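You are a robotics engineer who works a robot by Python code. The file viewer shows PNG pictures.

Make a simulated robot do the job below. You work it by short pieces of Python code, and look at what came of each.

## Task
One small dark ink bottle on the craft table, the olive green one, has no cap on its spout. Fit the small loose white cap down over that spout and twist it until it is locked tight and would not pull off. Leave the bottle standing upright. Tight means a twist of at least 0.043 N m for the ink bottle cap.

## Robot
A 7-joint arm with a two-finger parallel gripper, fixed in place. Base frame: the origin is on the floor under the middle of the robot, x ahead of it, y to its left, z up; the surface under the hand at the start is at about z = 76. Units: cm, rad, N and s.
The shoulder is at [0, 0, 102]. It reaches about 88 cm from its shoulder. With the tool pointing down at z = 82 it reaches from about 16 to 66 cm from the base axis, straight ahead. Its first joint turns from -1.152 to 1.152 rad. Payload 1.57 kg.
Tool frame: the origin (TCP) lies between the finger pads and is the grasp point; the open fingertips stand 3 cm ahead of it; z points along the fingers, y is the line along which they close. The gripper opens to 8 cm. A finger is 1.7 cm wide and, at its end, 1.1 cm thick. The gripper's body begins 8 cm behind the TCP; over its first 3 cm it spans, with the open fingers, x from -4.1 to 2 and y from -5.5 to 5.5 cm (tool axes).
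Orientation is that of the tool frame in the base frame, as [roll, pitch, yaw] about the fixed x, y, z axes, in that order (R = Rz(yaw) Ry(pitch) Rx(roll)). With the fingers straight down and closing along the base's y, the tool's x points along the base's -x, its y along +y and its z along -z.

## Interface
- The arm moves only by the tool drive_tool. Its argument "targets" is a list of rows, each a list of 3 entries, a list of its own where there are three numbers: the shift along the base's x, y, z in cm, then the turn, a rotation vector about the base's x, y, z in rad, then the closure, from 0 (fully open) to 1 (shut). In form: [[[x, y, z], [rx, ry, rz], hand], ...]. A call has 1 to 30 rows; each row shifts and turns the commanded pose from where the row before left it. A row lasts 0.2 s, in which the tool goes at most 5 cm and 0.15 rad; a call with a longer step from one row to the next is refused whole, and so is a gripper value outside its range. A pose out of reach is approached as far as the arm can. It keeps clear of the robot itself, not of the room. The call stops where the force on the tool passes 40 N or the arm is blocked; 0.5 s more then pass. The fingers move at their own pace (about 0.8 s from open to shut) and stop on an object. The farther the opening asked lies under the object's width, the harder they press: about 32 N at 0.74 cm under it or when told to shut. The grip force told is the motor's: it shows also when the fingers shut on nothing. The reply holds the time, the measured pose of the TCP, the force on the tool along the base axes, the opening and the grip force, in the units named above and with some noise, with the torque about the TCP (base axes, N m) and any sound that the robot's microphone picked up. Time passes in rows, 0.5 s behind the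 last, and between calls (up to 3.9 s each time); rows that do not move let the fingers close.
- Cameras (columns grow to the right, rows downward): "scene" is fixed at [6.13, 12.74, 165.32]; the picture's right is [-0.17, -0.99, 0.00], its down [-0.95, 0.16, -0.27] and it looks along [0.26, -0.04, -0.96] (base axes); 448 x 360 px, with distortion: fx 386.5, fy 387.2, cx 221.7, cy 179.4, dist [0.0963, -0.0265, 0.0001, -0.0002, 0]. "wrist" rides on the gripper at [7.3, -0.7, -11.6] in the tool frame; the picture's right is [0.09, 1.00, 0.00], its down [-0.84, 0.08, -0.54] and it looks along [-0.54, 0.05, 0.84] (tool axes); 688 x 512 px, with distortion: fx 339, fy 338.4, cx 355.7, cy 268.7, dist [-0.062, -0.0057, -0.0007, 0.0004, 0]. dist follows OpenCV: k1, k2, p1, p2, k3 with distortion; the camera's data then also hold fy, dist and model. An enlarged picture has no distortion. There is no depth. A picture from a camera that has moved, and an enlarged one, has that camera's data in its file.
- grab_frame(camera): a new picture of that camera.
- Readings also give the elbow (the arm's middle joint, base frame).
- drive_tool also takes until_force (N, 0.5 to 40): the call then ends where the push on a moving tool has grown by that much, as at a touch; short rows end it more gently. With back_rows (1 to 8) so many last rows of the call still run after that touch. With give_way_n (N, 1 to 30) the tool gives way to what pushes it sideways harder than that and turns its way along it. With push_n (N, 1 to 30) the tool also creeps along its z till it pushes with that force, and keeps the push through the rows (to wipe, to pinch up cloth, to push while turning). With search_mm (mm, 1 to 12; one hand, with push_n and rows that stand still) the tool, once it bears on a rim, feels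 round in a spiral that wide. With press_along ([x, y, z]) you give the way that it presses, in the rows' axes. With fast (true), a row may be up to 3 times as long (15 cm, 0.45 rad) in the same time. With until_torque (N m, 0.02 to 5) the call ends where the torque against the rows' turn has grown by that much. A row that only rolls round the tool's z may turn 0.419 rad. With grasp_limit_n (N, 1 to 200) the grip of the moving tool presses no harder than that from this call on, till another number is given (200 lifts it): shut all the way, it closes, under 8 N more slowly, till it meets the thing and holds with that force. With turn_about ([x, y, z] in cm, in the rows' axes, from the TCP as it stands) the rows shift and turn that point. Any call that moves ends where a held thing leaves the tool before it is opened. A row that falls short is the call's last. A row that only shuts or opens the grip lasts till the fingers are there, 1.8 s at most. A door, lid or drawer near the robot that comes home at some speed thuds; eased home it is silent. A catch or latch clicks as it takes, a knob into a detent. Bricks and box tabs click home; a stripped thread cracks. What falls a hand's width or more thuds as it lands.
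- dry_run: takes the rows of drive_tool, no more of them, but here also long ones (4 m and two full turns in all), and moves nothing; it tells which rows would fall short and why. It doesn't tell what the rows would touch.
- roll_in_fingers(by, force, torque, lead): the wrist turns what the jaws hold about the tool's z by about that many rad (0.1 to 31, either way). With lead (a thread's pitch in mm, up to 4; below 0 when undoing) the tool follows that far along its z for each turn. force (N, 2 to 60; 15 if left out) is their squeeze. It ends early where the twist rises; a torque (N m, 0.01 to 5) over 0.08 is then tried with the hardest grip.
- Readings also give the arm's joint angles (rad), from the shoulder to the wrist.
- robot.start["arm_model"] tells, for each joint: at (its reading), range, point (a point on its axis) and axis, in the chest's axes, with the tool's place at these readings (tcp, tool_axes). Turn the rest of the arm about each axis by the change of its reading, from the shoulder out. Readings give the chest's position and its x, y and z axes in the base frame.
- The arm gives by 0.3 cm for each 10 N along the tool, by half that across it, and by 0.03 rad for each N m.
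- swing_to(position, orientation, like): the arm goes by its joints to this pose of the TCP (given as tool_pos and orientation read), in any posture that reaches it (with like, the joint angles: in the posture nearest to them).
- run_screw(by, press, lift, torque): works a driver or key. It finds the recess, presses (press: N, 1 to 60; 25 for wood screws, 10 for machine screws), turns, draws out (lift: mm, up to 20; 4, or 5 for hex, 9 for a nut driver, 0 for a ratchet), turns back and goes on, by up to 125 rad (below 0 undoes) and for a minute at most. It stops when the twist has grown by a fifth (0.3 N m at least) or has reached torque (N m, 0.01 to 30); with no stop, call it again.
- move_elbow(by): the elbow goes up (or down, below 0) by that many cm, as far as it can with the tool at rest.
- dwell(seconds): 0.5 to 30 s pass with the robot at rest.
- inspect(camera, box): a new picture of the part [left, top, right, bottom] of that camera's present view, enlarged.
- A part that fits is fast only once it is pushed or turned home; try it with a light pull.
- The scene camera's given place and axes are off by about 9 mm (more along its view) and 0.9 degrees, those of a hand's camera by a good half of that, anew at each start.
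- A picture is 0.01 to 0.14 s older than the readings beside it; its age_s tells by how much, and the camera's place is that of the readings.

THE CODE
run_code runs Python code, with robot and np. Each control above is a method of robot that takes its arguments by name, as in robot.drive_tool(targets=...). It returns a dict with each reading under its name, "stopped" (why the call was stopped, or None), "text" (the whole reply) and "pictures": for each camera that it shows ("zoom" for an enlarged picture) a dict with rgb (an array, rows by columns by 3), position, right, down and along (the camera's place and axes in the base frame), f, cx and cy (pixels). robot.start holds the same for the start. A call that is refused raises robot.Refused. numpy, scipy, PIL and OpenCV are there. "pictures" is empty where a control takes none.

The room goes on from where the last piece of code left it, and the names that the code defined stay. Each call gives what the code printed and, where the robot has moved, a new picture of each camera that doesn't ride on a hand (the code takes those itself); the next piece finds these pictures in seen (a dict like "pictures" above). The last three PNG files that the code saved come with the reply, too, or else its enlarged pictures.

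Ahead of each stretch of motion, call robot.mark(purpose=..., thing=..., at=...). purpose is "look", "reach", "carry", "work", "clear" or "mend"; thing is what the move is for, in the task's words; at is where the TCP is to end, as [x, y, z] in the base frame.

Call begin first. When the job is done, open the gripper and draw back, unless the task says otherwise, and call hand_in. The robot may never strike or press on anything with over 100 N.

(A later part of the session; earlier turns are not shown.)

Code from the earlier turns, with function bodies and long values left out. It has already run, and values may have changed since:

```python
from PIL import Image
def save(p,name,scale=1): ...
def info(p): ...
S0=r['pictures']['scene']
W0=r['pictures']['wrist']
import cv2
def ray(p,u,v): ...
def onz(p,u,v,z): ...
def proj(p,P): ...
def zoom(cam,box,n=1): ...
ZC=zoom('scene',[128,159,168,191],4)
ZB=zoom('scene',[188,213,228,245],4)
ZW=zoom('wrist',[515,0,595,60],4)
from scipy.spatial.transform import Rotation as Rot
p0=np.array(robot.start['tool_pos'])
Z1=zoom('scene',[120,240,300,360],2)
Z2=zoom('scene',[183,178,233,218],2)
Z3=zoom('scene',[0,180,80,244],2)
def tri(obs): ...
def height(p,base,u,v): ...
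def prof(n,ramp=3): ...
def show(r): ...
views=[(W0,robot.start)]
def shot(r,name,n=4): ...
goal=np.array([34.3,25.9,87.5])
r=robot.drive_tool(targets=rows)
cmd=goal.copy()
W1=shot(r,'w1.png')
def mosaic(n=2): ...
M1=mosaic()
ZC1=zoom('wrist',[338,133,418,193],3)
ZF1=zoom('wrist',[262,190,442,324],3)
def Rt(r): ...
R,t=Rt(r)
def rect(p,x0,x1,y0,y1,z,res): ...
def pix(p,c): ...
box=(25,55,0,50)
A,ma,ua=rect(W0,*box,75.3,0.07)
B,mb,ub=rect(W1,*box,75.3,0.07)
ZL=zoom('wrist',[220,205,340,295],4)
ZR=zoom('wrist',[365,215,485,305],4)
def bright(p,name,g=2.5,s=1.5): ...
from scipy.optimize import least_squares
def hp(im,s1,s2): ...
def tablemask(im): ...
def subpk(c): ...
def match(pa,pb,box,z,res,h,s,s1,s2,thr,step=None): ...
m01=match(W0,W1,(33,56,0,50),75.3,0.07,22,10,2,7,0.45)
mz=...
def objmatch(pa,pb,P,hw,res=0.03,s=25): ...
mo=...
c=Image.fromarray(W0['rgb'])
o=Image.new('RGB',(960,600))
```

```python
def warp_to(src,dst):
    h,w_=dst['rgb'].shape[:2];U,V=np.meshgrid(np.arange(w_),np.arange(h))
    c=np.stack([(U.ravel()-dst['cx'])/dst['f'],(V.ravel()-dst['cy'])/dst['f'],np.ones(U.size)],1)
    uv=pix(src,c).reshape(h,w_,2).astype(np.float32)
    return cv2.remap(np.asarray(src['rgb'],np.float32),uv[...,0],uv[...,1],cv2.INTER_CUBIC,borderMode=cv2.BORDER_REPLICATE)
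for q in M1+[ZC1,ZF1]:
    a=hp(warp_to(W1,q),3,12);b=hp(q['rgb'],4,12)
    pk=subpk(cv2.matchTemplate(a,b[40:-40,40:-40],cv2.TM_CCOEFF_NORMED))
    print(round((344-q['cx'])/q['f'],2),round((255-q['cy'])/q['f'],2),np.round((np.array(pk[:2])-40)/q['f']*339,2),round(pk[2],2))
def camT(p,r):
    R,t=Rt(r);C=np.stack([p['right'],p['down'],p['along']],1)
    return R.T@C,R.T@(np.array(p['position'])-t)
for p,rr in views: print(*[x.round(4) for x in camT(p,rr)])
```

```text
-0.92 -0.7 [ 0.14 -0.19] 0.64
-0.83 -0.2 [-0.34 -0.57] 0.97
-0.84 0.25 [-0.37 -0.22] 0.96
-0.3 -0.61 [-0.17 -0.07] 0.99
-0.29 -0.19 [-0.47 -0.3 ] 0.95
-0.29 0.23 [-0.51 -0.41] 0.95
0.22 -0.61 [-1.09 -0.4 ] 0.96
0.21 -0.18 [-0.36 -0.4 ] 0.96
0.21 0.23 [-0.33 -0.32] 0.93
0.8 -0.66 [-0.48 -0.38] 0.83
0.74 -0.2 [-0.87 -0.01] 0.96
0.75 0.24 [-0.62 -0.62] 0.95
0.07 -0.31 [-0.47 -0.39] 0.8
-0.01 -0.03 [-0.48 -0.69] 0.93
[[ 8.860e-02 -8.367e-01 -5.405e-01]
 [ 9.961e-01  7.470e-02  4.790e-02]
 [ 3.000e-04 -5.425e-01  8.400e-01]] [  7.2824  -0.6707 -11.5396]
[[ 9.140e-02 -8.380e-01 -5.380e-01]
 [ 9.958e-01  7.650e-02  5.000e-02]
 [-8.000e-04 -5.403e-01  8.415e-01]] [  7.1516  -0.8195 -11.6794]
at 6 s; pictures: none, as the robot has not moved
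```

```python
def Cm(p):
    C=np.stack([p['right'],p['down'],p['along']],1);U,_,Vt=np.linalg.svd(C);return U@Vt
Ra=np.array(robot.start['arm_model']['tool_axes']).T
MR=Ra.T@Cm(W0); MT=np.array([7.3,-0.68,-11.57])
def tool(p):
    R=Cm(p)@MR.T; return R,np.array(p['position'])-R@MT
print(tool(W0)[1],tool(W1)[1],tool(W1)[1]-tool(W0)[1],goal-p0,Rot.from_matrix(tool(W1)[0]@tool(W0)[0].T).as_rotvec())
def nrm(p,uv):
    uv=np.atleast_2d(np.array(uv,float))+.5
    if p.get('dist') is not None:
        K=np.array([[p['f'],0,p['cx']],[0,p['fy'],p['cy']],[0,0,1]])
        xy=cv2.undistortPointsIter(uv[:,None],K,np.array(p['dist'],float),None,None,(3,50,1e-9))[:,0] if hasattr(cv2,'undistortPointsIter') else cv2.undistortPoints(uv[:,None],K,np.array(p['dist'],float))[:,0]
    else: xy=(uv-[p['cx'],p['cy']])/p['f']
    return np.c_[xy,np.ones(len(xy))]
def mount(x): return Rot.from_rotvec(x[:3]).as_matrix()@MR, MT+x[3:6]
def cam(p,x):
    R,t=tool(p);a,b=mount(x);return R@a,t+R@b
def fix(p,x):
    C,o=cam(p,x);q=dict(p);q.update(position=o,right=C[:,0],down=C[:,1],along=C[:,2],cx=p['cx']-.5,cy=p['cy']-.5);return q
def prep(ms):
    out=[]
    for k in(0,2):
        T=[tool(m[k]) for m in ms]
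        out.append((np.array([a for a,b in T]),np.array([b for a,b in T]),np.array([nrm(m[k],m[k+1])[0] for m in ms])))
    return out
def hit(S,x,z):
    R,t,n=S;a,b=mount(x);o=t+R@b;d=np.einsum('nij,nj->ni',R,n@a.T)
    return o+d*((z-o[:,2])/d[:,2])[:,None]
fing=[(nrm(W0,(266.8,214.75))[0],1,-1,8.0),(nrm(W0,(438.7,226.5))[0],1,1,8.0),(nrm(ZL,(712/1.5-.17,109/1.5-.17))[0],1,-1,4.69),(nrm(ZR,(347/1.5-.17,86/1.5-.17))[0],1,1,4.69)]
def solve(tab,obj,wf=1,st=0.03):
    Ta,Tb=prep(tab);Oa,Ob=prep(obj)
    def f(x):
        res=[x[:3]/0.006,x[3:6]/0.3]
        res.append((hit(Ta,x,x[6])-hit(Tb,x,x[6]))[:,:2].ravel()/st)
        zo=x[12:];res.append((hit(Oa,x,zo)-hit(Ob,x,zo))[:,:2].ravel()/0.04)
        a,b=mount(x)
        for n,sx,sy,g in fing:
            P=np.array([0.85+x[7],sy*(g/2+(x[9] if g>7 else x[10]))+x[11],3+x[8]]);c=a.T@(P-b)
            res.append(wf*(c[:2]/c[2]-n[:2])/0.001)
        res.append(np.array([x[7]/.1,x[8]/.07,(x[9]-.06)/.05,(x[10]-.06)/.07,x[11]/.02]))
        return np.concatenate(res)
    x0=np.r_[np.zeros(6),75.3,np.zeros(5),[m[4][2] for m in obj]]
    s=least_squares(f,x0,loss='soft_l1',f_scale=2,x_scale='jac');sd=np.sqrt(np.diag(np.linalg.inv(s.jac.T@s.jac)))
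    print('x',s.x.round(4),'\nsd',sd[:12].round(4),'rms',np.sqrt(np.mean(s.fun**2)).round(2));return s.x
np.set_printoptions(suppress=True,linewidth=160)
for wf in (0,1):
    X=solve(m01+mz,mo,wf)
    q=fix(ZC1,X); cb=onz(q,340,222,X[6]); print('cap',cb,height(q,cb,349,272),height(q,cb,357,309), tri([(q,357,309),(fix(ZW,X),412,42)]))
```

```text
[ 49.917074   7.400785 102.3482  ] [34.07778281 25.84564544 87.4787922 ] [-15.83929119  18.44486044 -14.8694078 ] [-15.6   18.49 -14.88] [-4.98093456e-04  1.68774224e-03 -2.88546843e+00]
x [-0.004   0.0011 -0.0006  0.1195  0.3119 -0.0003 76.3124  0.      0.      0.06    0.06   -0.     76.628  76.6177 76.597  76.5147] 
sd [0.0034 0.005  0.0059 0.158  0.1565 0.3    0.3577 0.1    0.07   0.05   0.07   0.02  ] rms 0.4
cap [36.05671561 24.61073697 76.31238552] [36.050158   24.62046379 77.70954696] [36.05100267 24.61920641 78.66037584] (array([36.04620661, 24.62446354, 78.68749254]), [0.01, 0.01])
x [-0.0087  0.0016  0.0102  0.2335  0.0802  0.0311 76.0385 -0.0066 -0.0017  0.0532  0.0715  0.0041 76.4389 76.4309 76.3711 76.3001] 
sd [0.002  0.0044 0.0028 0.1298 0.0532 0.1373 0.17   0.0723 0.0685 0.037  0.0243 0.0198] rms 0.55
cap [36.05121473 24.78029794 76.03849685] [36.04091825 24.79540847 77.4446405 ] [36.03932475 24.79776405 78.40263434] (array([36.0376539 , 24.79838481, 78.40539649]), [0.0, 0.0])
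at 6 s; pictures: none, as the robot has not moved
```

```python
def go(d,n,hand,turn=(0,0,0),ramp=2,**k):
    global cmd
    d=np.array(d,float);turn=np.array(turn,float)
    rows=[[list(map(float,d*a)),list(map(float,turn*a)),hand] for a in prof(n,ramp)]
    r=robot.drive_tool(targets=rows,**k);cmd=cmd+d;show(r);return r
AM=robot.start['arm_model']
def fk(q):
    R=np.array(AM['tool_axes']).T;t=np.array(AM['tcp'],float)
    for i in range(6,-1,-1):
        a=np.array(AM['axis'][i]);Q=Rot.from_rotvec(a/np.linalg.norm(a)*(q[i]-AM['at'][i])).as_matrix();o=np.array(AM['point'][i])
        R=Q@R;t=Q@(t-o)+o
    return R,t+[0,0,102]
print(fk(r['joint angles'])[1])
r=go([1.85,-1.03,-4.85],6,0.4)
W2=shot(r,'w2.png');M2=mosaic()
print(tool(W2)[1],Rot.from_matrix(tool(W2)[0]).as_euler('xyz'),fk(r['joint angles'])[1])
u,v=proj(fix(W2,X),[36.04,24.8,77.3])[0]
ZC2=zoom('wrist',[int(u-50),int(v-37),int(u+50),int(v+37)],3);save(ZC2,'zc2.png')
```

```text
[34.19200123 25.72751859 87.40010581]
{'stopped': None, 'clock': 7.3, 'tool_pos': [36.15, 24.7, 82.69], 'orientation': [-3.139, 0.003, 0.257], 'wrist_force': [-0.2, -0.7, -0.6], 'wrist_torque': [0.0, 0.05, -0.01], 'finger_gap': 4.69, 'gripper_force': 0.0, 'joint angles': [-0.599, 0.459, 0.489, 1.583, 0.003, 0.611, -2.801], 'elbow': [20.48, 14.06, 126.96], "joints allow a turn about the tool's z of": [5.76, -0.175]}
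[36.14169541 24.82270338 82.85709709] [-3.14040203 -0.00028793  0.25675071] [36.19579477 24.75915987 82.7677009 ]
at 7 s; pictures: scene, w2.png, zc2.png
```

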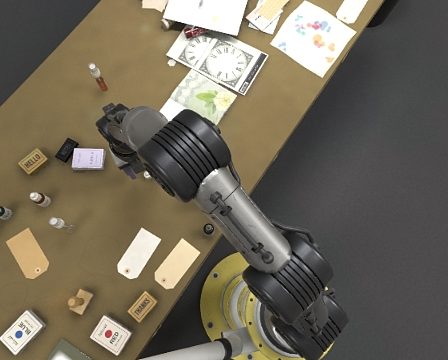

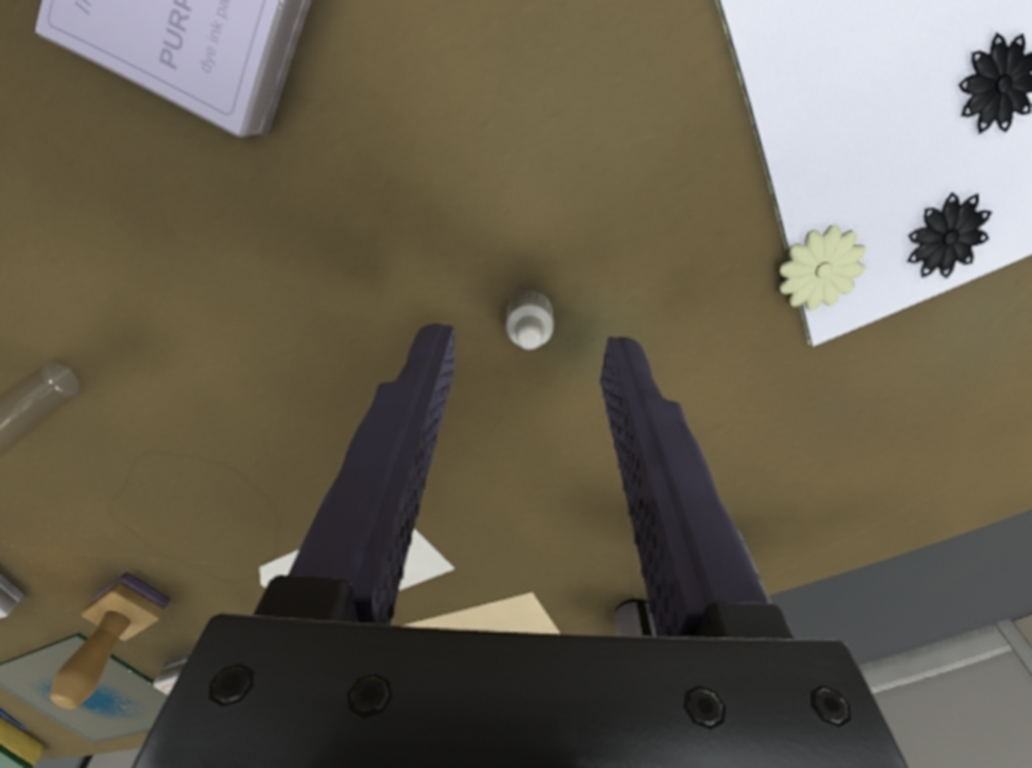

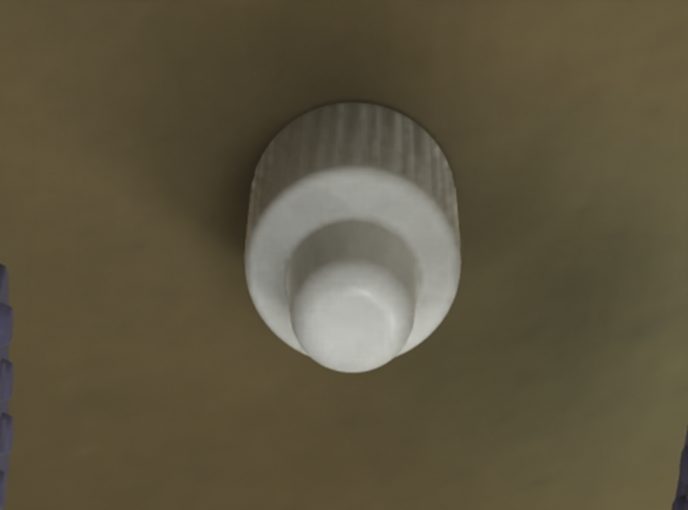

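```python
def vid(p):
    return int(np.argmin([np.linalg.norm(np.array(p['position'])-v[0]['position'])+np.linalg.norm(np.array(p['right'])-v[0]['right']) for v in views]))
def matchfix(pa,pb,box,z,res,h,s,s1,s2,thr,step=None,fx=None):
    fx=fx or (lambda p:fix(p,X))
    return [(pa,m[1],pb,m[3])+m[4:] for m in match(fx(pa),fx(pb),box,z,res,h,s,s1,s2,thr,step)]
m12=matchfix(W1,W2,(12,48,2,50),76.04,0.06,20,8,1.5,6,0.75,step=26)
print(len(m12),np.mean([m[5] for m in m12],0),np.std([m[5] for m in m12],0))
m02=matchfix(W0,W2,(33,50,2,50),76.04,0.07,20,8,2,7,0.6)
m01b=matchfix(W0,W1,(33,50,2,50),76.04,0.07,20,8,2,7,0.6)
print(len(m02),len(m01b))
def meas(i):
    p,r=views[i];return [Rt(r),tool(p),fk(r['joint angles'])]
def base(i):
    m=meas(i);return Rot.from_matrix([a for a,b in m]).mean().as_matrix(),np.mean([b for a,b in m],0)
def BA(tab,pts,sp=0.05,sr=0.0015,verbose=True):
    nv=len(views);B=[base(i) for i in range(nv)]
    va=np.array([vid(m[0]) for m in tab]);vb=np.array([vid(m[2]) for m in tab])
    na=np.array([nrm(m[0],m[1])[0] for m in tab]);nb=np.array([nrm(m[2],m[3])[0] for m in tab])
    ob=[(k,vid(p),nrm(p,(u,v))[0]) for k,o in enumerate(pts) for p,u,v in o]
    P0=np.array([tri([(fix(p,X),u,v) for p,u,v in o])[0] for o in pts])
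    def poses(x):
        e=x[12:12+6*nv].reshape(nv,6)
        return np.array([Rot.from_rotvec(e[i,:3]).as_matrix()@B[i][0] for i in range(nv)]),np.array([B[i][1]+e[i,3:] for i in range(nv)]),e
    def f(x):
        R,t,e=poses(x);a,b=mount(x)
        res=[x[:3]/0.006,x[3:6]/0.3,e[:,:3].ravel()/sr,e[:,3:].ravel()/sp]
        ha=hit((R[va],t[va],na),x,x[6]);hb=hit((R[vb],t[vb],nb),x,x[6])
        sg=0.0012*np.linalg.norm(ha-t[va]-R[va]@b,axis=1)
        res.append(((ha-hb)[:,:2]/sg[:,None]).ravel())
        P=x[12+6*nv:].reshape(-1,3)
        for k,v,n in ob:
            c=a.T@(R[v].T@(P[k]-t[v])-b);res.append((c[:2]/c[2]-n[:2])/0.001)
        for n,sx,sy,g in fing:
            Q=np.array([0.85+x[7],sy*(g/2+(x[9] if g>7 else x[10]))+x[11],3+x[8]]);c=a.T@(Q-b)
            res.append((c[:2]/c[2]-n[:2])/0.001)
        res.append(np.array([x[7]/.1,x[8]/.07,(x[9]-.06)/.05,(x[10]-.06)/.07,x[11]/.02]))
        return np.concatenate(res)
    s=least_squares(f,np.r_[X[:12],np.zeros(6*nv),P0.ravel()],loss='soft_l1',f_scale=1.5,x_scale='jac')
    sd=np.sqrt(np.diag(np.linalg.inv(s.jac.T@s.jac)));R,t,e=poses(s.x)
    if verbose:
        print('x',s.x[:12].round(4),'\nsd',sd[:12].round(4),'rms',np.sqrt(np.mean(s.fun**2)).round(2))
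        for i in range(nv): print(i,t[i].round(3),Rot.from_matrix(R[i]).as_euler('xyz').round(4),[(b-t[i]).round(2) for a,b in meas(i)])
    return s.x[:12],R,t,s.x[12+6*nv:].reshape(-1,3)
def fx2(p):
    i=vid(p);a,b=mount(X);C=VR[i]@a;q=dict(p);q.update(position=VT[i]+VR[i]@b,right=C[:,0],down=C[:,1],along=C[:,2],cx=p['cx']-.5,cy=p['cy']-.5);return q
pts=[[(m[0],*m[1]),(m[2],*m[3])] for m in mo]+[[(ZW,412,42),(ZC1,357,309),(ZC2,353.5,317)]]
tab=m01b+mz+m12+m02
X,VR,VT,PP=BA(tab,pts);print(PP[-1],VR[2].T@(PP[-1]-VT[2]))
```

```text
79 [ 0.07786619 -0.05701575  0.        ] [0.03283115 0.04638042 0.        ]
5 7
x [-0.0034  0.0018  0.012   0.2189  0.1637  0.0245 75.8047 -0.0199 -0.0012  0.0533  0.0714 -0.0033] 
sd [0.0026 0.0036 0.0031 0.1055 0.0604 0.1393 0.1859 0.0705 0.0685 0.0366 0.0242 0.0196] rms 0.38
0 [ 49.92    7.392 102.382] [-3.1411  0.0002 -3.1396] [array([-0.02,  0.02, -0.  ]), array([-0.  ,  0.01, -0.03]), array([ 0.02, -0.  ,  0.05])]
1 [34.152 25.77  87.405] [-3.1398  0.0023  0.2571] [array([ 0.07, -0.02, -0.02]), array([-0.07,  0.08,  0.07]), array([ 0.04, -0.04, -0.01])]
2 [36.173 24.774 82.795] [-3.1396  0.0004  0.2557] [array([-0.02, -0.07, -0.11]), array([-0.03,  0.05,  0.06]), array([ 0.02, -0.01, -0.03])]
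[36.05285831 24.73322391 78.23330213] [-0.12473083  0.01763183  4.56183094]
at 7 s; pictures: none, as the robot has not moved
```

```python
def toolcam(p):
    a,b=mount(X);q=dict(p);q.update(position=b,right=a[:,0],down=a[:,1],along=a[:,2],cx=p['cx']-.5,cy=p['cy']-.5);return q
print('far corners',onz(toolcam(ZR),299/1.5,350/1.5,3),onz(toolcam(W0),268.8,244.5,3),onz(toolcam(W0),432,255.4,3))
robot.mark(purpose='reach',thing='small loose white cap',at=[36.05,24.73,79.25])
r=go([-0.11,-0.04,-3.55],6,0.4)
W3=shot(r,'w3.png');M3=mosaic()
u,v=proj(fix(W3,X),[36.05,24.73,77.1])[0]
ZC3=zoom('wrist',[int(u-65),int(v-48),int(u+65),int(v+48)],3);save(ZC3,'zc3.png')
m23=matchfix(W2,W3,(15,48,4,48),X[6],0.05,22,10,1.5,6,0.75,step=34);print(len(m23))
tab=tab+m23
X,VR,VT,PP=BA(tab,pts);print(PP[-1],VR[3].T@(PP[-1]-VT[3]))
```

```text
far corners [-0.90548515  2.4108269   3.        ] [-0.76547969 -4.05887677  3.        ] [-0.7591961   4.04129755  3.        ]
{'stopped': None, 'clock': 8.8, 'tool_pos': [35.96, 24.65, 79.18], 'orientation': [-3.139, 0.002, 0.255], 'wrist_force': [-0.3, -0.2, -0.7], 'wrist_torque': [0.0, 0.03, -0.03], 'finger_gap': 4.69, 'gripper_force': 0.1, 'joint angles': [-0.6, 0.517, 0.529, 1.569, 0.003, 0.527, -2.8], 'elbow': [21.67, 14.99, 124.64], "joints allow a turn about the tool's z of": [5.76, -0.175]}
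58
x [-0.0031  0.0017  0.012   0.2257  0.1667  0.0195 75.7782 -0.0165 -0.0009  0.0547  0.0723 -0.0045] 
sd [0.0022 0.003  0.003  0.0893 0.0543 0.1387 0.1667 0.0677 0.0685 0.0361 0.0239 0.0195] rms 0.37
0 [ 49.92    7.389 102.382] [-3.141   0.0002 -3.1395] [array([-0.02,  0.02, -0.  ]), array([-0.  ,  0.01, -0.03]), array([0.02, 0.  , 0.05])]
1 [34.145 25.765 87.401] [-3.1398  0.0025  0.2571] [array([ 0.07, -0.02, -0.01]), array([-0.07,  0.08,  0.08]), array([ 0.05, -0.04, -0.  ])]
2 [36.167 24.77  82.784] [-3.1397  0.0006  0.2556] [array([-0.02, -0.07, -0.09]), array([-0.03,  0.05,  0.07]), array([ 0.03, -0.01, -0.02])]
3 [35.989 24.705 79.137] [-3.1399  0.0006  0.2556] [array([-0.03, -0.06,  0.04]), array([-0.  ,  0.06, -0.03]), array([-0.01, -0.04, -0.06])]
[36.04424933 24.72969175 78.21203124] [ 0.06052856 -0.00778953  0.92477922]
at 9 s; pictures: scene, w3.png, zc3.png
```

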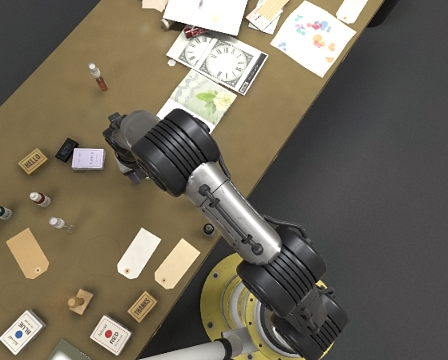

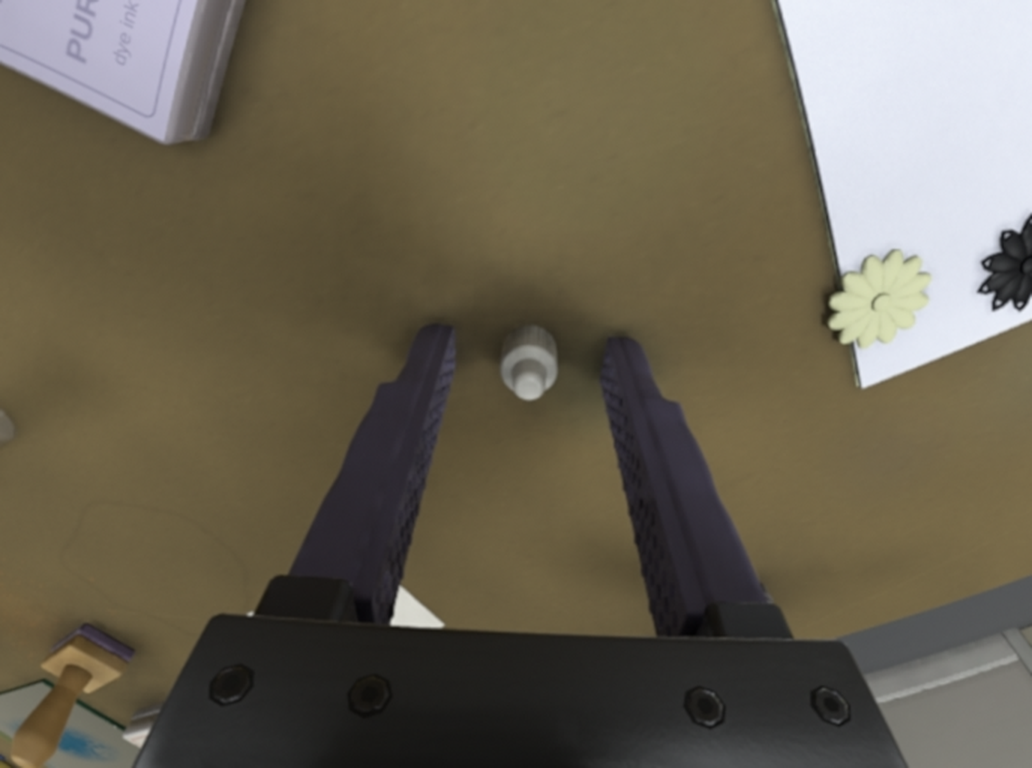

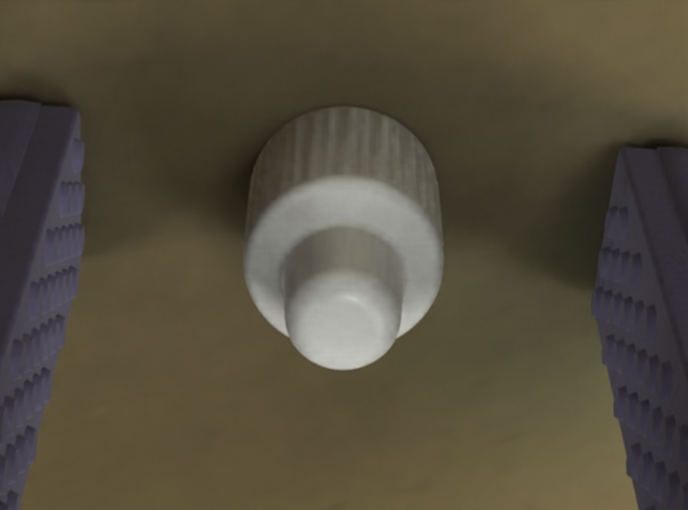

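```python
r=robot.drive_tool(targets=[[[0,0,0],[0,0,0],1.0]]);show(r)
ZC3b=zoom('wrist',[int(u-65),int(v-48),int(u+65),int(v+48)],3);save(ZC3b,'zc3b.png')
capbox=[int(u-65),int(v-48),int(u+65),int(v+48)]
zt=X[6]
def w15(p,u,v,z): return onz(fx2(p),u/1.5-.17,v/1.5-.17,z)
cor=[(w15(W1,487,489,zt),(403,597)),(w15(W1,557,515,zt),(456,596)),(w15(W1,585,566,zt),(501,633)),(w15(W1,810,272,zt+.2),(483,396)),
     (w15(W0,759,202,zt+.2),(365,323)),(w15(W0,423,244,zt+.1),(593,237)),(w15(W0,48,360,zt+.1),(891,80)),(w15(W1,443,577,zt),(409,700))]
obs=[(P,nrm(S0,(s[0]/2.5-.3,s[1]/2.5-.3))[0],1) for P,s in cor]
obs+=[(PP[-1],nrm(ZC,(417/2-.25,313/2-.25))[0],3)]
obs+=[(cor[0][0],nrm(Z1,(204/2-.25,125/2-.25))[0],2),(cor[1][0],nrm(Z1,(308/2-.25,118/2-.25))[0],2),(cor[2][0],nrm(Z1,(400/2-.25,190/2-.25))[0],2),(cor[7][0],nrm(Z1,(217.5/2-.25,326/2-.25))[0],1)]
C0=Cm(S0);O0=np.array(S0['position'])
def fs(x):
    C=Rot.from_rotvec(x[:3]).as_matrix()@C0;res=[x[:3]/.012,x[3:]/.8]
    for P,n,w in obs:
        c=C.T@(P-O0-x[3:]);res.append(w*(c[:2]/c[2]-n[:2])/.0015)
    return np.concatenate(res)
s=least_squares(fs,np.zeros(6));XS=s.x;print(XS.round(4),s.fun.round(1))
def sfix(p):
    C=Rot.from_rotvec(XS[:3]).as_matrix()@C0;q=dict(p);q.update(position=O0+XS[3:],right=C[:,0],down=C[:,1],along=C[:,2],cx=p['cx']-.5,cy=p['cy']-.5);return q
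print('bottle',onz(sfix(ZB),468/2,411/2,zt),onz(sfix(ZB),456/2,330/2,zt+5.3),onz(sfix(ZB),453/2,310/2,zt+6.4))
tb=onz(sfix(Z2),473/2,425/2,zt);print('tall',tb,height(sfix(Z2),tb,453/2,228/2))
q=sfix(Z3);ob=onz(q,500/2,240/2,zt); print('orange',ob,height(q,ob,412/2,197/2),height(q,ob,378/2,177/2),height(q,ob,356/2,165/2))
```

```text
{'stopped': None, 'clock': 9.6, 'tool_pos': [35.96, 24.66, 79.19], 'orientation': [-3.139, 0.002, 0.257], 'wrist_force': [-0.3, 0.3, 0.3], 'mean force': [0.5, -0.1, 0.23], 'wrist_torque': [-0.03, -0.02, -0.03], 'finger_gap': 1.58, 'gripper_force': 32.5, 'joint angles': [-0.6, 0.517, 0.529, 1.569, 0.003, 0.527, -2.8], 'elbow': [21.93, 15.09, 124.68], "joints allow a turn about the tool's z of": [5.76, -0.175]}
[-0.0043 -0.0132 -0.0116  0.1245 -0.4662  0.7282] [-0.4 -1.1 -1.   0.2 -0.6  0.9 -0.1  0.6 -0.3 -0.3 -0.1 -0.8 -0.  -0.5 -0.3 -0.8 -1.1  1.   0.1 -0.3  0.4  0.1  0.5 -0.5 -0.3 -0.9  0.6  1.  -0.5  1.1  0.3
 -0.2]
bottle [20.13497723 12.61515471 75.77822027] [20.12827186 12.57633578 81.07822027] [20.14635754 12.56818215 82.17822027]
tall [27.07875475 11.30185143 75.77822027] [27.07580059 11.24222461 86.21136773]
orange [34.03728982 49.09925452 75.77822027] [33.99235843 49.13306698 79.84229501] [34.02192434 49.1108369  81.39354395] [34.0279104  49.10632704 82.35037851]
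at 10 s; pictures: scene, zc3b.png
```

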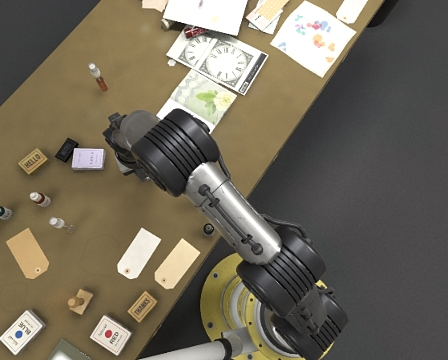

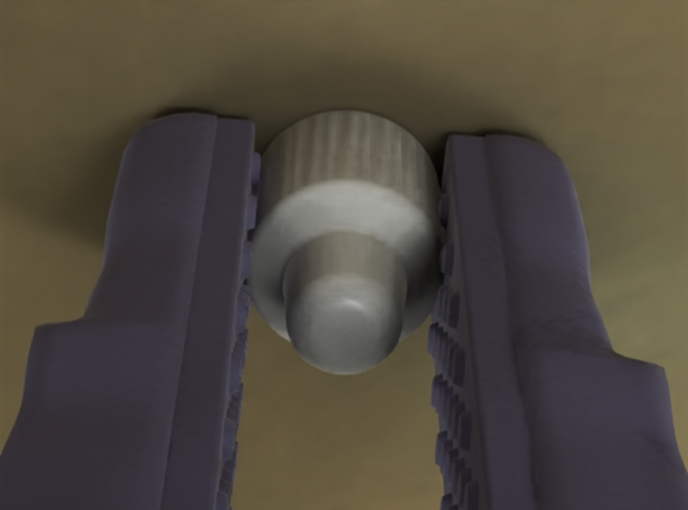

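```python
tgt=np.array([20.13,12.58,88.2]); d=tgt-cmd
n=15; s_=np.r_[0,np.cumsum(prof(n,3))]
P0_,P1_,P2_,P3_=np.zeros(3),np.array([0,0,9.0]),np.array([d[0]*.55-1.8,d[1]*.55+2.4,d[2]+1.5]),d
tt=np.linspace(0,1,400)[:,None];cv=(1-tt)**3*P0_+3*(1-tt)**2*tt*P1_+3*(1-tt)*tt**2*P2_+tt**3*P3_
L=np.r_[0,np.cumsum(np.linalg.norm(np.diff(cv,axis=0),axis=1))]
path=np.stack([np.interp(s_*L[-1],L,cv[:,k]) for k in range(3)],1)
print((path+cmd).round(1),np.linalg.norm((path+cmd-tb)[:,:2],axis=1).min())
rows=[[list(map(float,e)),[0,0,0],1.0] for e in np.diff(path,axis=0)]
dr=robot.dry_run(targets=rows)['text'];print(dr)
assert 'every row' in dr
robot.mark(purpose='carry',thing='small loose white cap',at=[20.13,12.58,83.6])
r=robot.drive_tool(targets=rows);cmd=tgt.copy();show(r)
W4=shot(r,'w4.png');M4=mosaic()
ZC4=zoom('wrist',capbox,3);save(ZC4,'zc4.png')
u,v=proj(fix(W4,X),[20.13,12.58,80])[0]
ZB4=zoom('wrist',[int(u-65),int(v-48),int(u+65),int(v+48)],4);bright(ZB4,'zb4.png',1.8,1.5)
```

```text
[[36.  24.8 79.1]
 [36.  24.8 79.6]
 [35.9 24.8 80.7]
 [35.6 24.6 82.2]
 [34.6 24.2 84.1]
 [33.3 23.5 85.6]
 [31.8 22.7 86.7]
 [30.1 21.7 87.6]
 [28.4 20.6 88.1]
 [26.7 19.3 88.5]
 [25.1 18.  88.7]
 [23.5 16.6 88.7]
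 [22.1 15.1 88.6]
 [21.1 13.8 88.4]
 [20.4 13.  88.3]
 [20.1 12.6 88.2]] 6.265024472844774
every row is in reach
{'stopped': None, 'clock': 13.0, 'tool_pos': [20.12, 12.37, 88.08], 'orientation': [-3.139, 0.002, 0.255], 'wrist_force': [-0.4, 0.5, 0.7], 'wrist_torque': [-0.01, 0.0, -0.01], 'finger_gap': 1.58, 'gripper_force': 32.1, 'joint angles': [-0.55, -0.134, 0.621, 2.217, 0.003, 0.436, -2.85], 'elbow': [7.49, 4.42, 135.06], "joints allow a turn about the tool's z of": [5.76, -0.175]}
at 13 s; pictures: scene, w4.png, zc4.png, zb4.png
```

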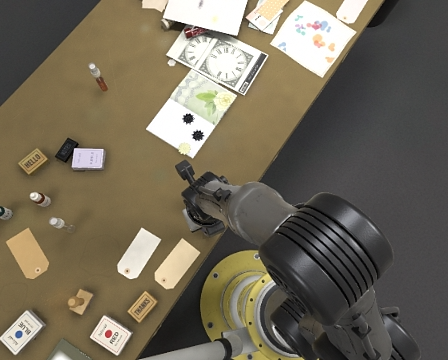

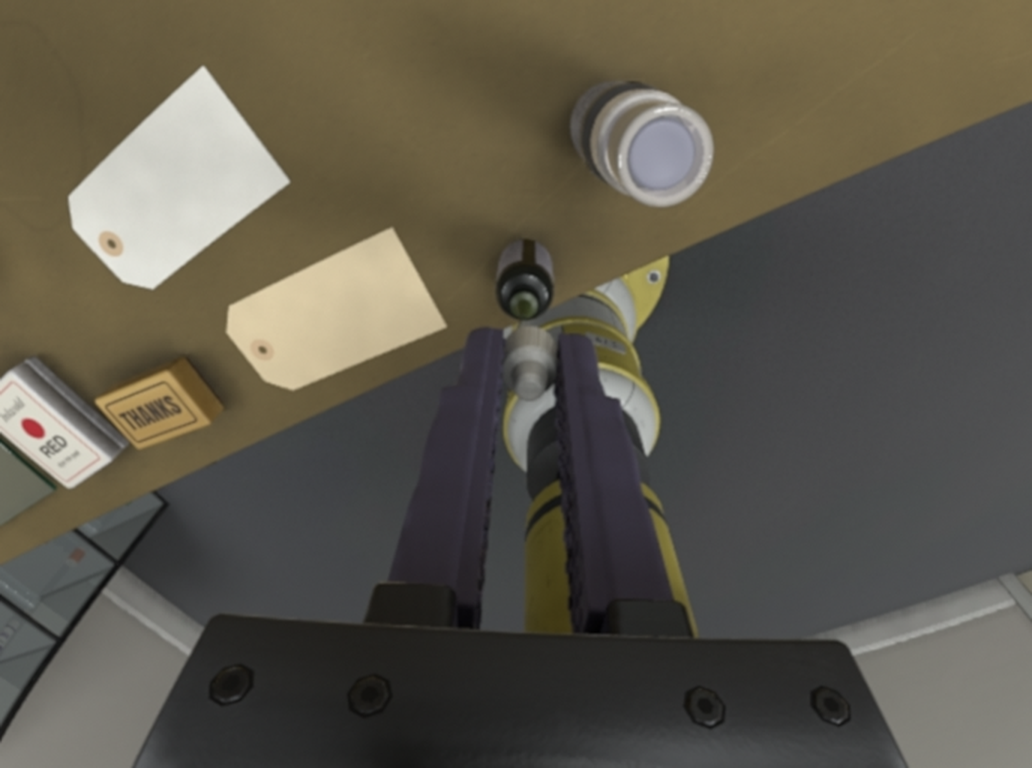

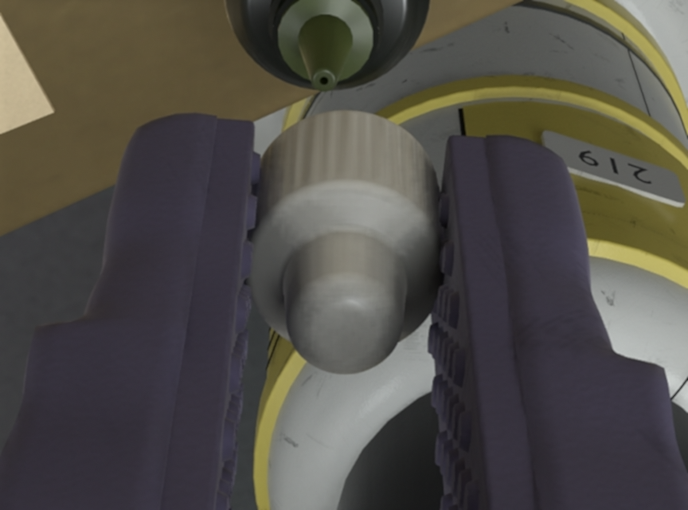

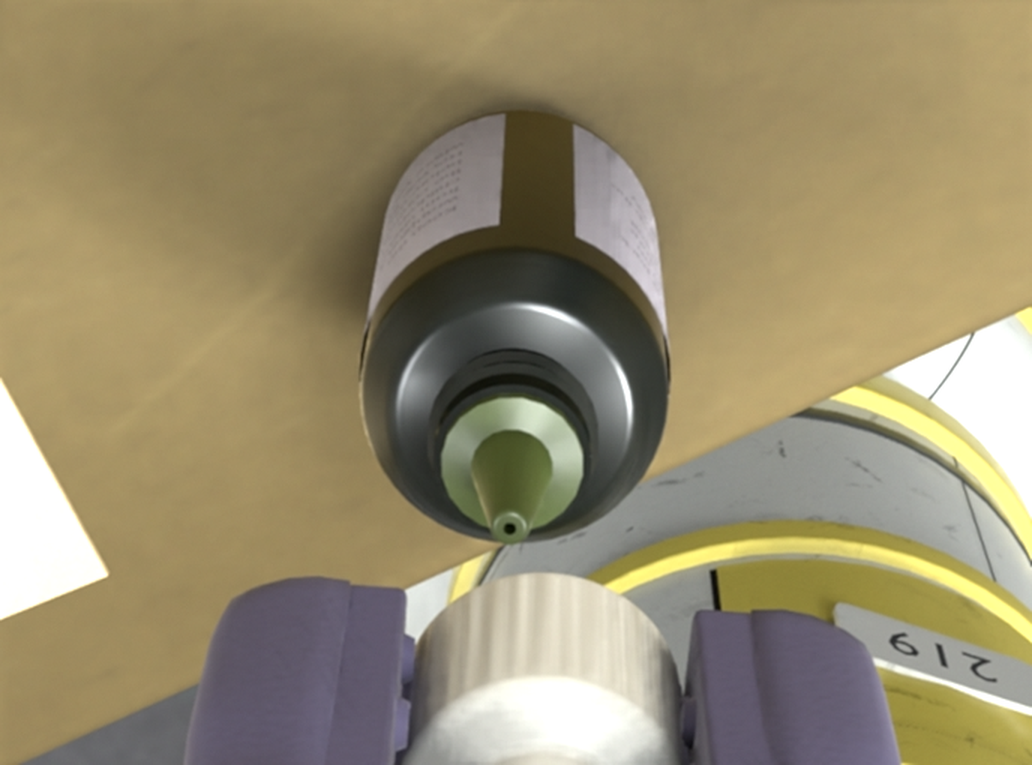

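```python
bb4=[int(u-65),int(v-48),int(u+65),int(v+48)]
m14=matchfix(W1,W4,(10,34,0,45),X[6],0.06,18,10,1.5,6,0.6,step=18);m24=matchfix(W2,W4,(10,34,0,45),X[6],0.06,18,10,1.5,6,0.6,step=18)
print(len(m14),len(m24),np.mean([m[5] for m in m14],0),np.std([m[5] for m in m14],0))
def objm(pa,pb,P,hw,fa,fb,**k):
    m=objmatch(fa(pa),fb(pb),P,hw,**k);return (pa,m[1],pb,m[3])+m[4:]
fX=lambda p:fix(p,X)
tg=[onz(fX(W4),a/1.5,b/1.5,X[6]) for a,b in[(289,182),(393,228),(447,326),(263,349),(204,66),(111,243),(293,389)]]
mt=[objm(W4,W1,P,.7,fX,fX) for P in tg[:4]]+[objm(W4,W2,P,.7,fX,fX) for P in tg[:2]]
for m in mt: print(m[4].round(1),m[5].round(2),round(m[6],2))
tab=tab+m14+m24+mt
X,VR,VT,PP=BA(tab,pts);zt=X[6]
# scene camera from sharp zooms
def best(M,P):
    return min(M,key=lambda q:np.abs((proj(fx2(q),P)[0]-[344,255])/[344,255]).max())
tg=[onz(fx2(W4),a/1.5,b/1.5,zt) for a,b in[(289,182),(393,228),(447,326),(263,349),(204,66),(111,243),(293,389)]]
obs=[(PP[-1],nrm(ZC,(417/2-.25,313/2-.25))[0],2)]
for P in tg:
    m=objm(best(M4,P),Z1,P,.7,fx2,sfix);obs.append((P,nrm(Z1,m[3])[0],3));print(m[5].round(2),round(m[6],2))
for P,s in [(w15(W1,810,272,zt+.2),(483,396)),(w15(W0,759,202,zt+.2),(365,323)),(w15(W0,423,244,zt+.1),(593,237)),(w15(W0,48,360,zt+.1),(891,80))]:
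    obs.append((P,nrm(S0,(s[0]/2.5-.3,s[1]/2.5-.3))[0],.6))
s=least_squares(fs,np.zeros(6));XS=s.x;print(XS.round(4),s.fun.round(1))
for a,b in [((510,528),(453,310)),((512,465),(456,330))]:
    P,e=tri([(fx2(ZB4),a[0]/1.5-.17,a[1]/1.5-.17),(sfix(ZB),b[0]/2-.25,b[1]/2-.25)]);print(P,e,'tool',VR[4].T@(P-VT[4]))
print('cap in tool before',VR[3].T@(PP[-1]-VT[3]),'now',onz(toolcam(ZC4),345.5,322,(VR[3].T@(PP[-1]-VT[3]))[2]),onz(toolcam(ZC3),342,318,(VR[3].T@(PP[-1]-VT[3]))[2]),'rim z',VT[3][2]-zt)
```

```text
13 18 [ 0.022873   -0.01140477  0.        ] [0.03791604 0.06708975 0.        ]
[20.1 23.9 75.8] [-0.01 -0.08  0.  ] 0.99
[19.6 19.  75.8] [ 0.01 -0.01  0.  ] 0.99
[15.6 15.3 75.8] [0.03 0.02 0.  ] 0.99
[11.1 24.4 75.8] [ 0.14 -0.    0.  ] 0.97
[20.1 23.9 75.8] [-0.05 -0.14  0.  ] 0.99
[19.6 19.  75.8] [-0.03 -0.07  0.  ] 0.99
x [-0.0035  0.0023  0.0119  0.209   0.1585  0.0206 75.7912 -0.0223 -0.001   0.0535  0.0715 -0.0055] 
sd [0.0014 0.0018 0.0021 0.0628 0.0375 0.138  0.1516 0.0645 0.0685 0.0355 0.0236 0.0191] rms 0.41
0 [ 49.921   7.386 102.383] [-3.141   0.0003 -3.1395] [array([-0.02,  0.02, -0.  ]), array([-0.  ,  0.02, -0.04]), array([0.02, 0.01, 0.05])]
1 [34.142 25.772 87.417] [-3.14    0.0024  0.2569] [array([ 0.08, -0.02, -0.03]), array([-0.06,  0.07,  0.06]), array([ 0.05, -0.04, -0.02])]
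2 [36.168 24.772 82.805] [-3.1398  0.0004  0.2555] [array([-0.02, -0.07, -0.11]), array([-0.03,  0.05,  0.05]), array([ 0.03, -0.01, -0.04])]
3 [35.994 24.707 79.157] [-3.1399  0.0006  0.2556] [array([-0.03, -0.06,  0.02]), array([-0.01,  0.06, -0.05]), array([-0.01, -0.05, -0.08])]
4 [20.109 12.369 88.084] [-3.1391  0.0003  0.2562] [array([ 0.01,  0.  , -0.  ]), array([-0.03,  0.01,  0.2 ]), array([0.03, 0.01, 0.03])]
[0.01 0.   0.  ] 0.99
[ 0.01 -0.01  0.  ] 0.98
[ 0.01 -0.01  0.  ] 0.98
[-0.01 -0.01  0.  ] 0.97
[-0.    0.01  0.  ] 0.98
[-0.01  0.01  0.  ] 0.97
[ 0.01 -0.02  0.  ] 0.99
[-0.0053 -0.0123 -0.0121  0.2073 -0.3604  0.7078] [-0.4 -1.  -1.   0.3 -0.5  0.9  0.1 -0.5  0.1  0.1 -0.   0.2 -0.1  0.2 -0.  -0.1  0.2 -0.2  0.1 -0.3 -0.1  0.4 -0.  -0.4 -0.3 -0.6 -0.7  0.5 -0.1 -0.3]
[20.12220117 12.6036451  82.31857736] [0.02, 0.02] tool [ 0.07385009 -0.20892902  5.76580111]
[20.11571088 12.60799382 81.14802202] [0.02, 0.02] tool [ 0.06900214 -0.21186628  6.9363688 ]
cap in tool before [ 0.0504126  -0.00981229  0.93226478] now [0.05860866 0.01065836 0.93226478] [ 0.0941755  -0.02057932  0.93226478] rim z 3.365752705777922
at 13 s; pictures: none, as the robot has not moved
```

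```python
BOT=np.array([20.118,12.606]);CAPT=np.array([0.03,0.015,3.37])
w=prof(6,2);lat=np.array([.25,.4,.35,0,0,0])
d=np.array([-0.02,0.21,-3.3])
rows=[[[float(d[0]*b),float(d[1]*b),float(d[2]*a)],[0,0,0],1.0] for a,b in zip(w,lat)]
r=robot.drive_tool(targets=rows);cmd=cmd+d;show(r)
W5=shot(r,'w5.png')
def locate(W,ref=W4,box=(8,32,0,36),verbose=True):
    global VR,VT
    i=len(views)-1;R0,t0=base(i)
    VR=np.concatenate([VR[:i],R0[None]]);VT=np.concatenate([VT[:i],t0[None]])
    ms=matchfix(ref,W,box,zt,0.05,20,10,1.5,6,0.65,step=24,fx=fx2)
    for P in tg:
        uv=proj(fx2(W),P)[0]
        if 20<uv[0]<668 and 20<uv[1]<390 and not(250<uv[0]<460 and uv[1]>205) and (P-fx2(W)['position'])@fx2(W)['along']>8:
            try:
                m=objm(ref,W,P,.7,fx2,fx2)
                if m[6]>.93: ms.append(m)
            except Exception: pass
    Pw=np.array([m[4] for m in ms]);n=np.array([nrm(W,m[3])[0] for m in ms]);k=len(ms)
    def f(e):
        R=Rot.from_rotvec(e[:3]).as_matrix()@R0
        return np.r_[e[:3]/.002,e[3:]/.07,((hit((np.tile(R,(k,1,1)),np.tile(t0+e[3:],(k,1)),n),X,zt)-Pw)[:,:2]/.02).ravel()]
    s=least_squares(f,np.zeros(6),loss='soft_l1',x_scale='jac')
    VR[i]=Rot.from_rotvec(s.x[:3]).as_matrix()@R0;VT[i]=t0+s.x[3:]
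    print('n',k,'rms',np.sqrt(np.mean(s.fun**2)).round(2),'pose',VT[i].round(3),Rot.from_matrix(VR[i]).as_euler('xyz').round(4),'cap rim',(VT[i]+VR[i]@CAPT).round(3),'bottle',BOT)
locate(W5)
bb5=[270,160,440,286]
ZB5=zoom('wrist',bb5,4);bright(ZB5,'zb5.png',1.6,1.5)
```

```text
{'stopped': None, 'clock': 14.5, 'tool_pos': [19.99, 12.52, 84.73], 'orientation': [-3.139, 0.002, 0.255], 'wrist_force': [-0.6, -0.1, 0.0], 'wrist_torque': [0.03, 0.03, 0.02], 'finger_gap': 1.58, 'gripper_force': 32.2, 'joint angles': [-0.555, -0.068, 0.7, 2.196, 0.005, 0.314, -2.847], 'elbow': [10.19, 6.39, 133.78], "joints allow a turn about the tool's z of": [5.76, -0.175]}
n 23 rms 0.72 pose [20.078 12.493 84.827] [-3.14    0.0015  0.2565] cap rim [20.104 12.49  81.457] bottle [20.118 12.606]
at 15 s; pictures: scene, w5.png, zb5.png
```

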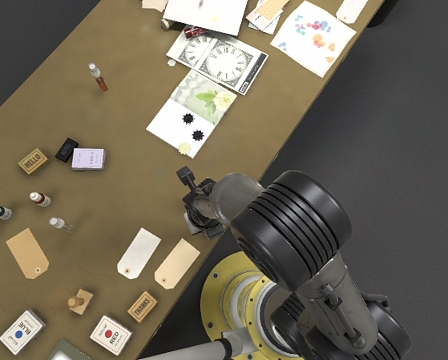

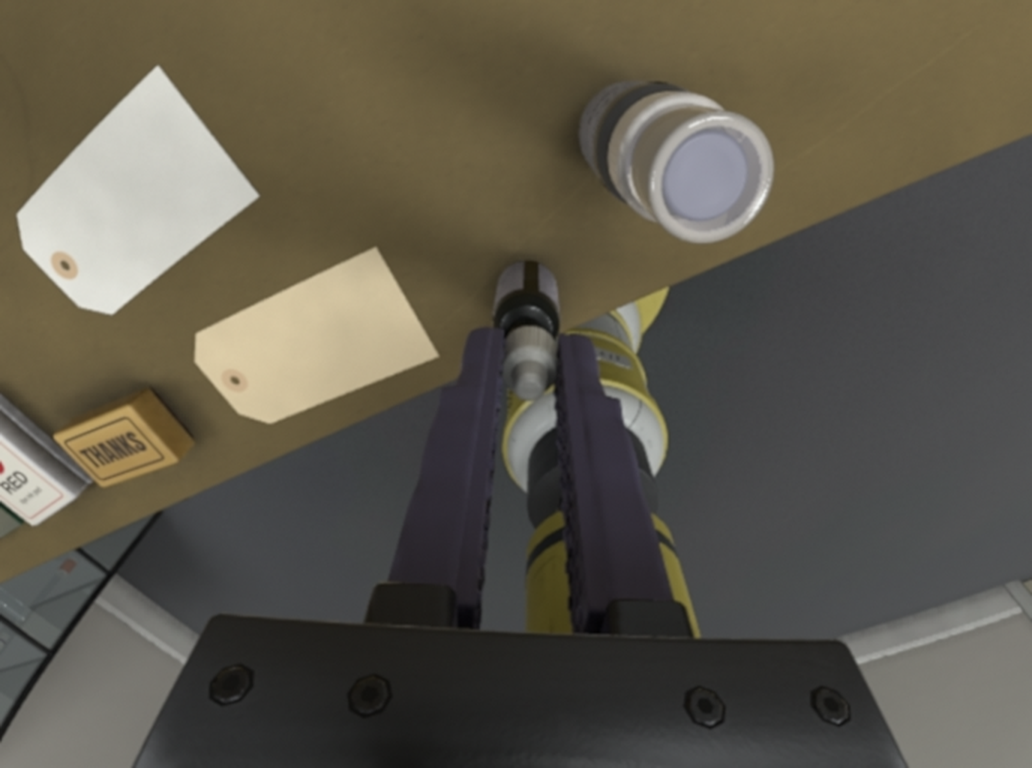

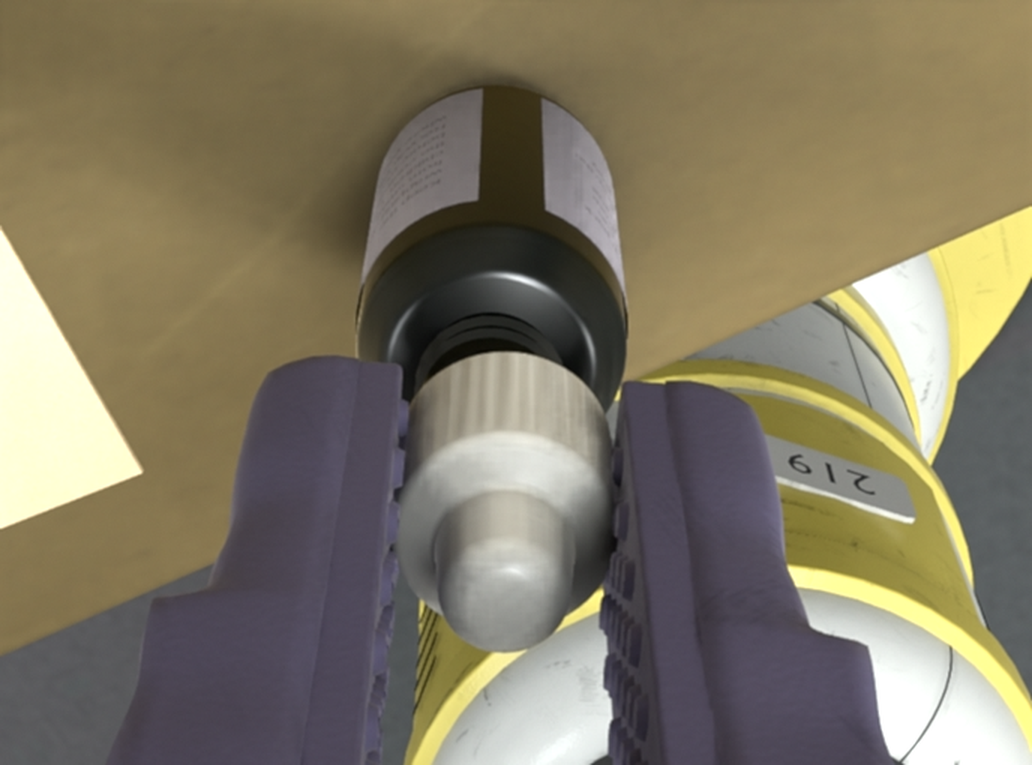

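```python
def circ(c,rad,R=np.eye(3),n=90):
    a=np.linspace(0,2*np.pi,n);return np.array(c)+(np.c_[np.cos(a),np.sin(a),0*a]*rad)@R.T
def overlay(p,name,items,g=1.8,s=2,crop=None):
    im=cv2.resize(np.clip(p['rgb']*g,0,255).astype(np.uint8),None,fx=s,fy=s,interpolation=cv2.INTER_CUBIC)
    for q,P,col in items:
        for u_,v_ in (proj(q,P)+.5)*s-.5: cv2.circle(im,(int(round(u_)),int(round(v_))),1,col,-1)
    if crop: im=im[int(crop[1]*s):int(crop[3]*s),int(crop[0]*s):int(crop[2]*s)]
    Image.fromarray(im).save(name)
def items(p,B=None):
    B=BOT if B is None else B
    q=fx2(p);t=toolcam(p)
    return [(q,circ([*B,zt+.1],1.22),(255,0,0)),(q,circ([*B,zt+3.6],1.22),(255,0,0)),(q,circ([*B,80.6],.64),(0,255,255)),(t,circ(CAPT,.85),(0,255,0)),(t,circ(CAPT-[0,0,1.42],.83),(0,255,0))]
overlay(ZB5,'o5.png',items(ZB5),s=2.5,crop=(180,30,500,450));overlay(ZB4,'o4.png',items(ZB4),s=2.2,crop=(180,30,500,510))
```

```text
at 15 s; pictures: o5.png, o4.png
```

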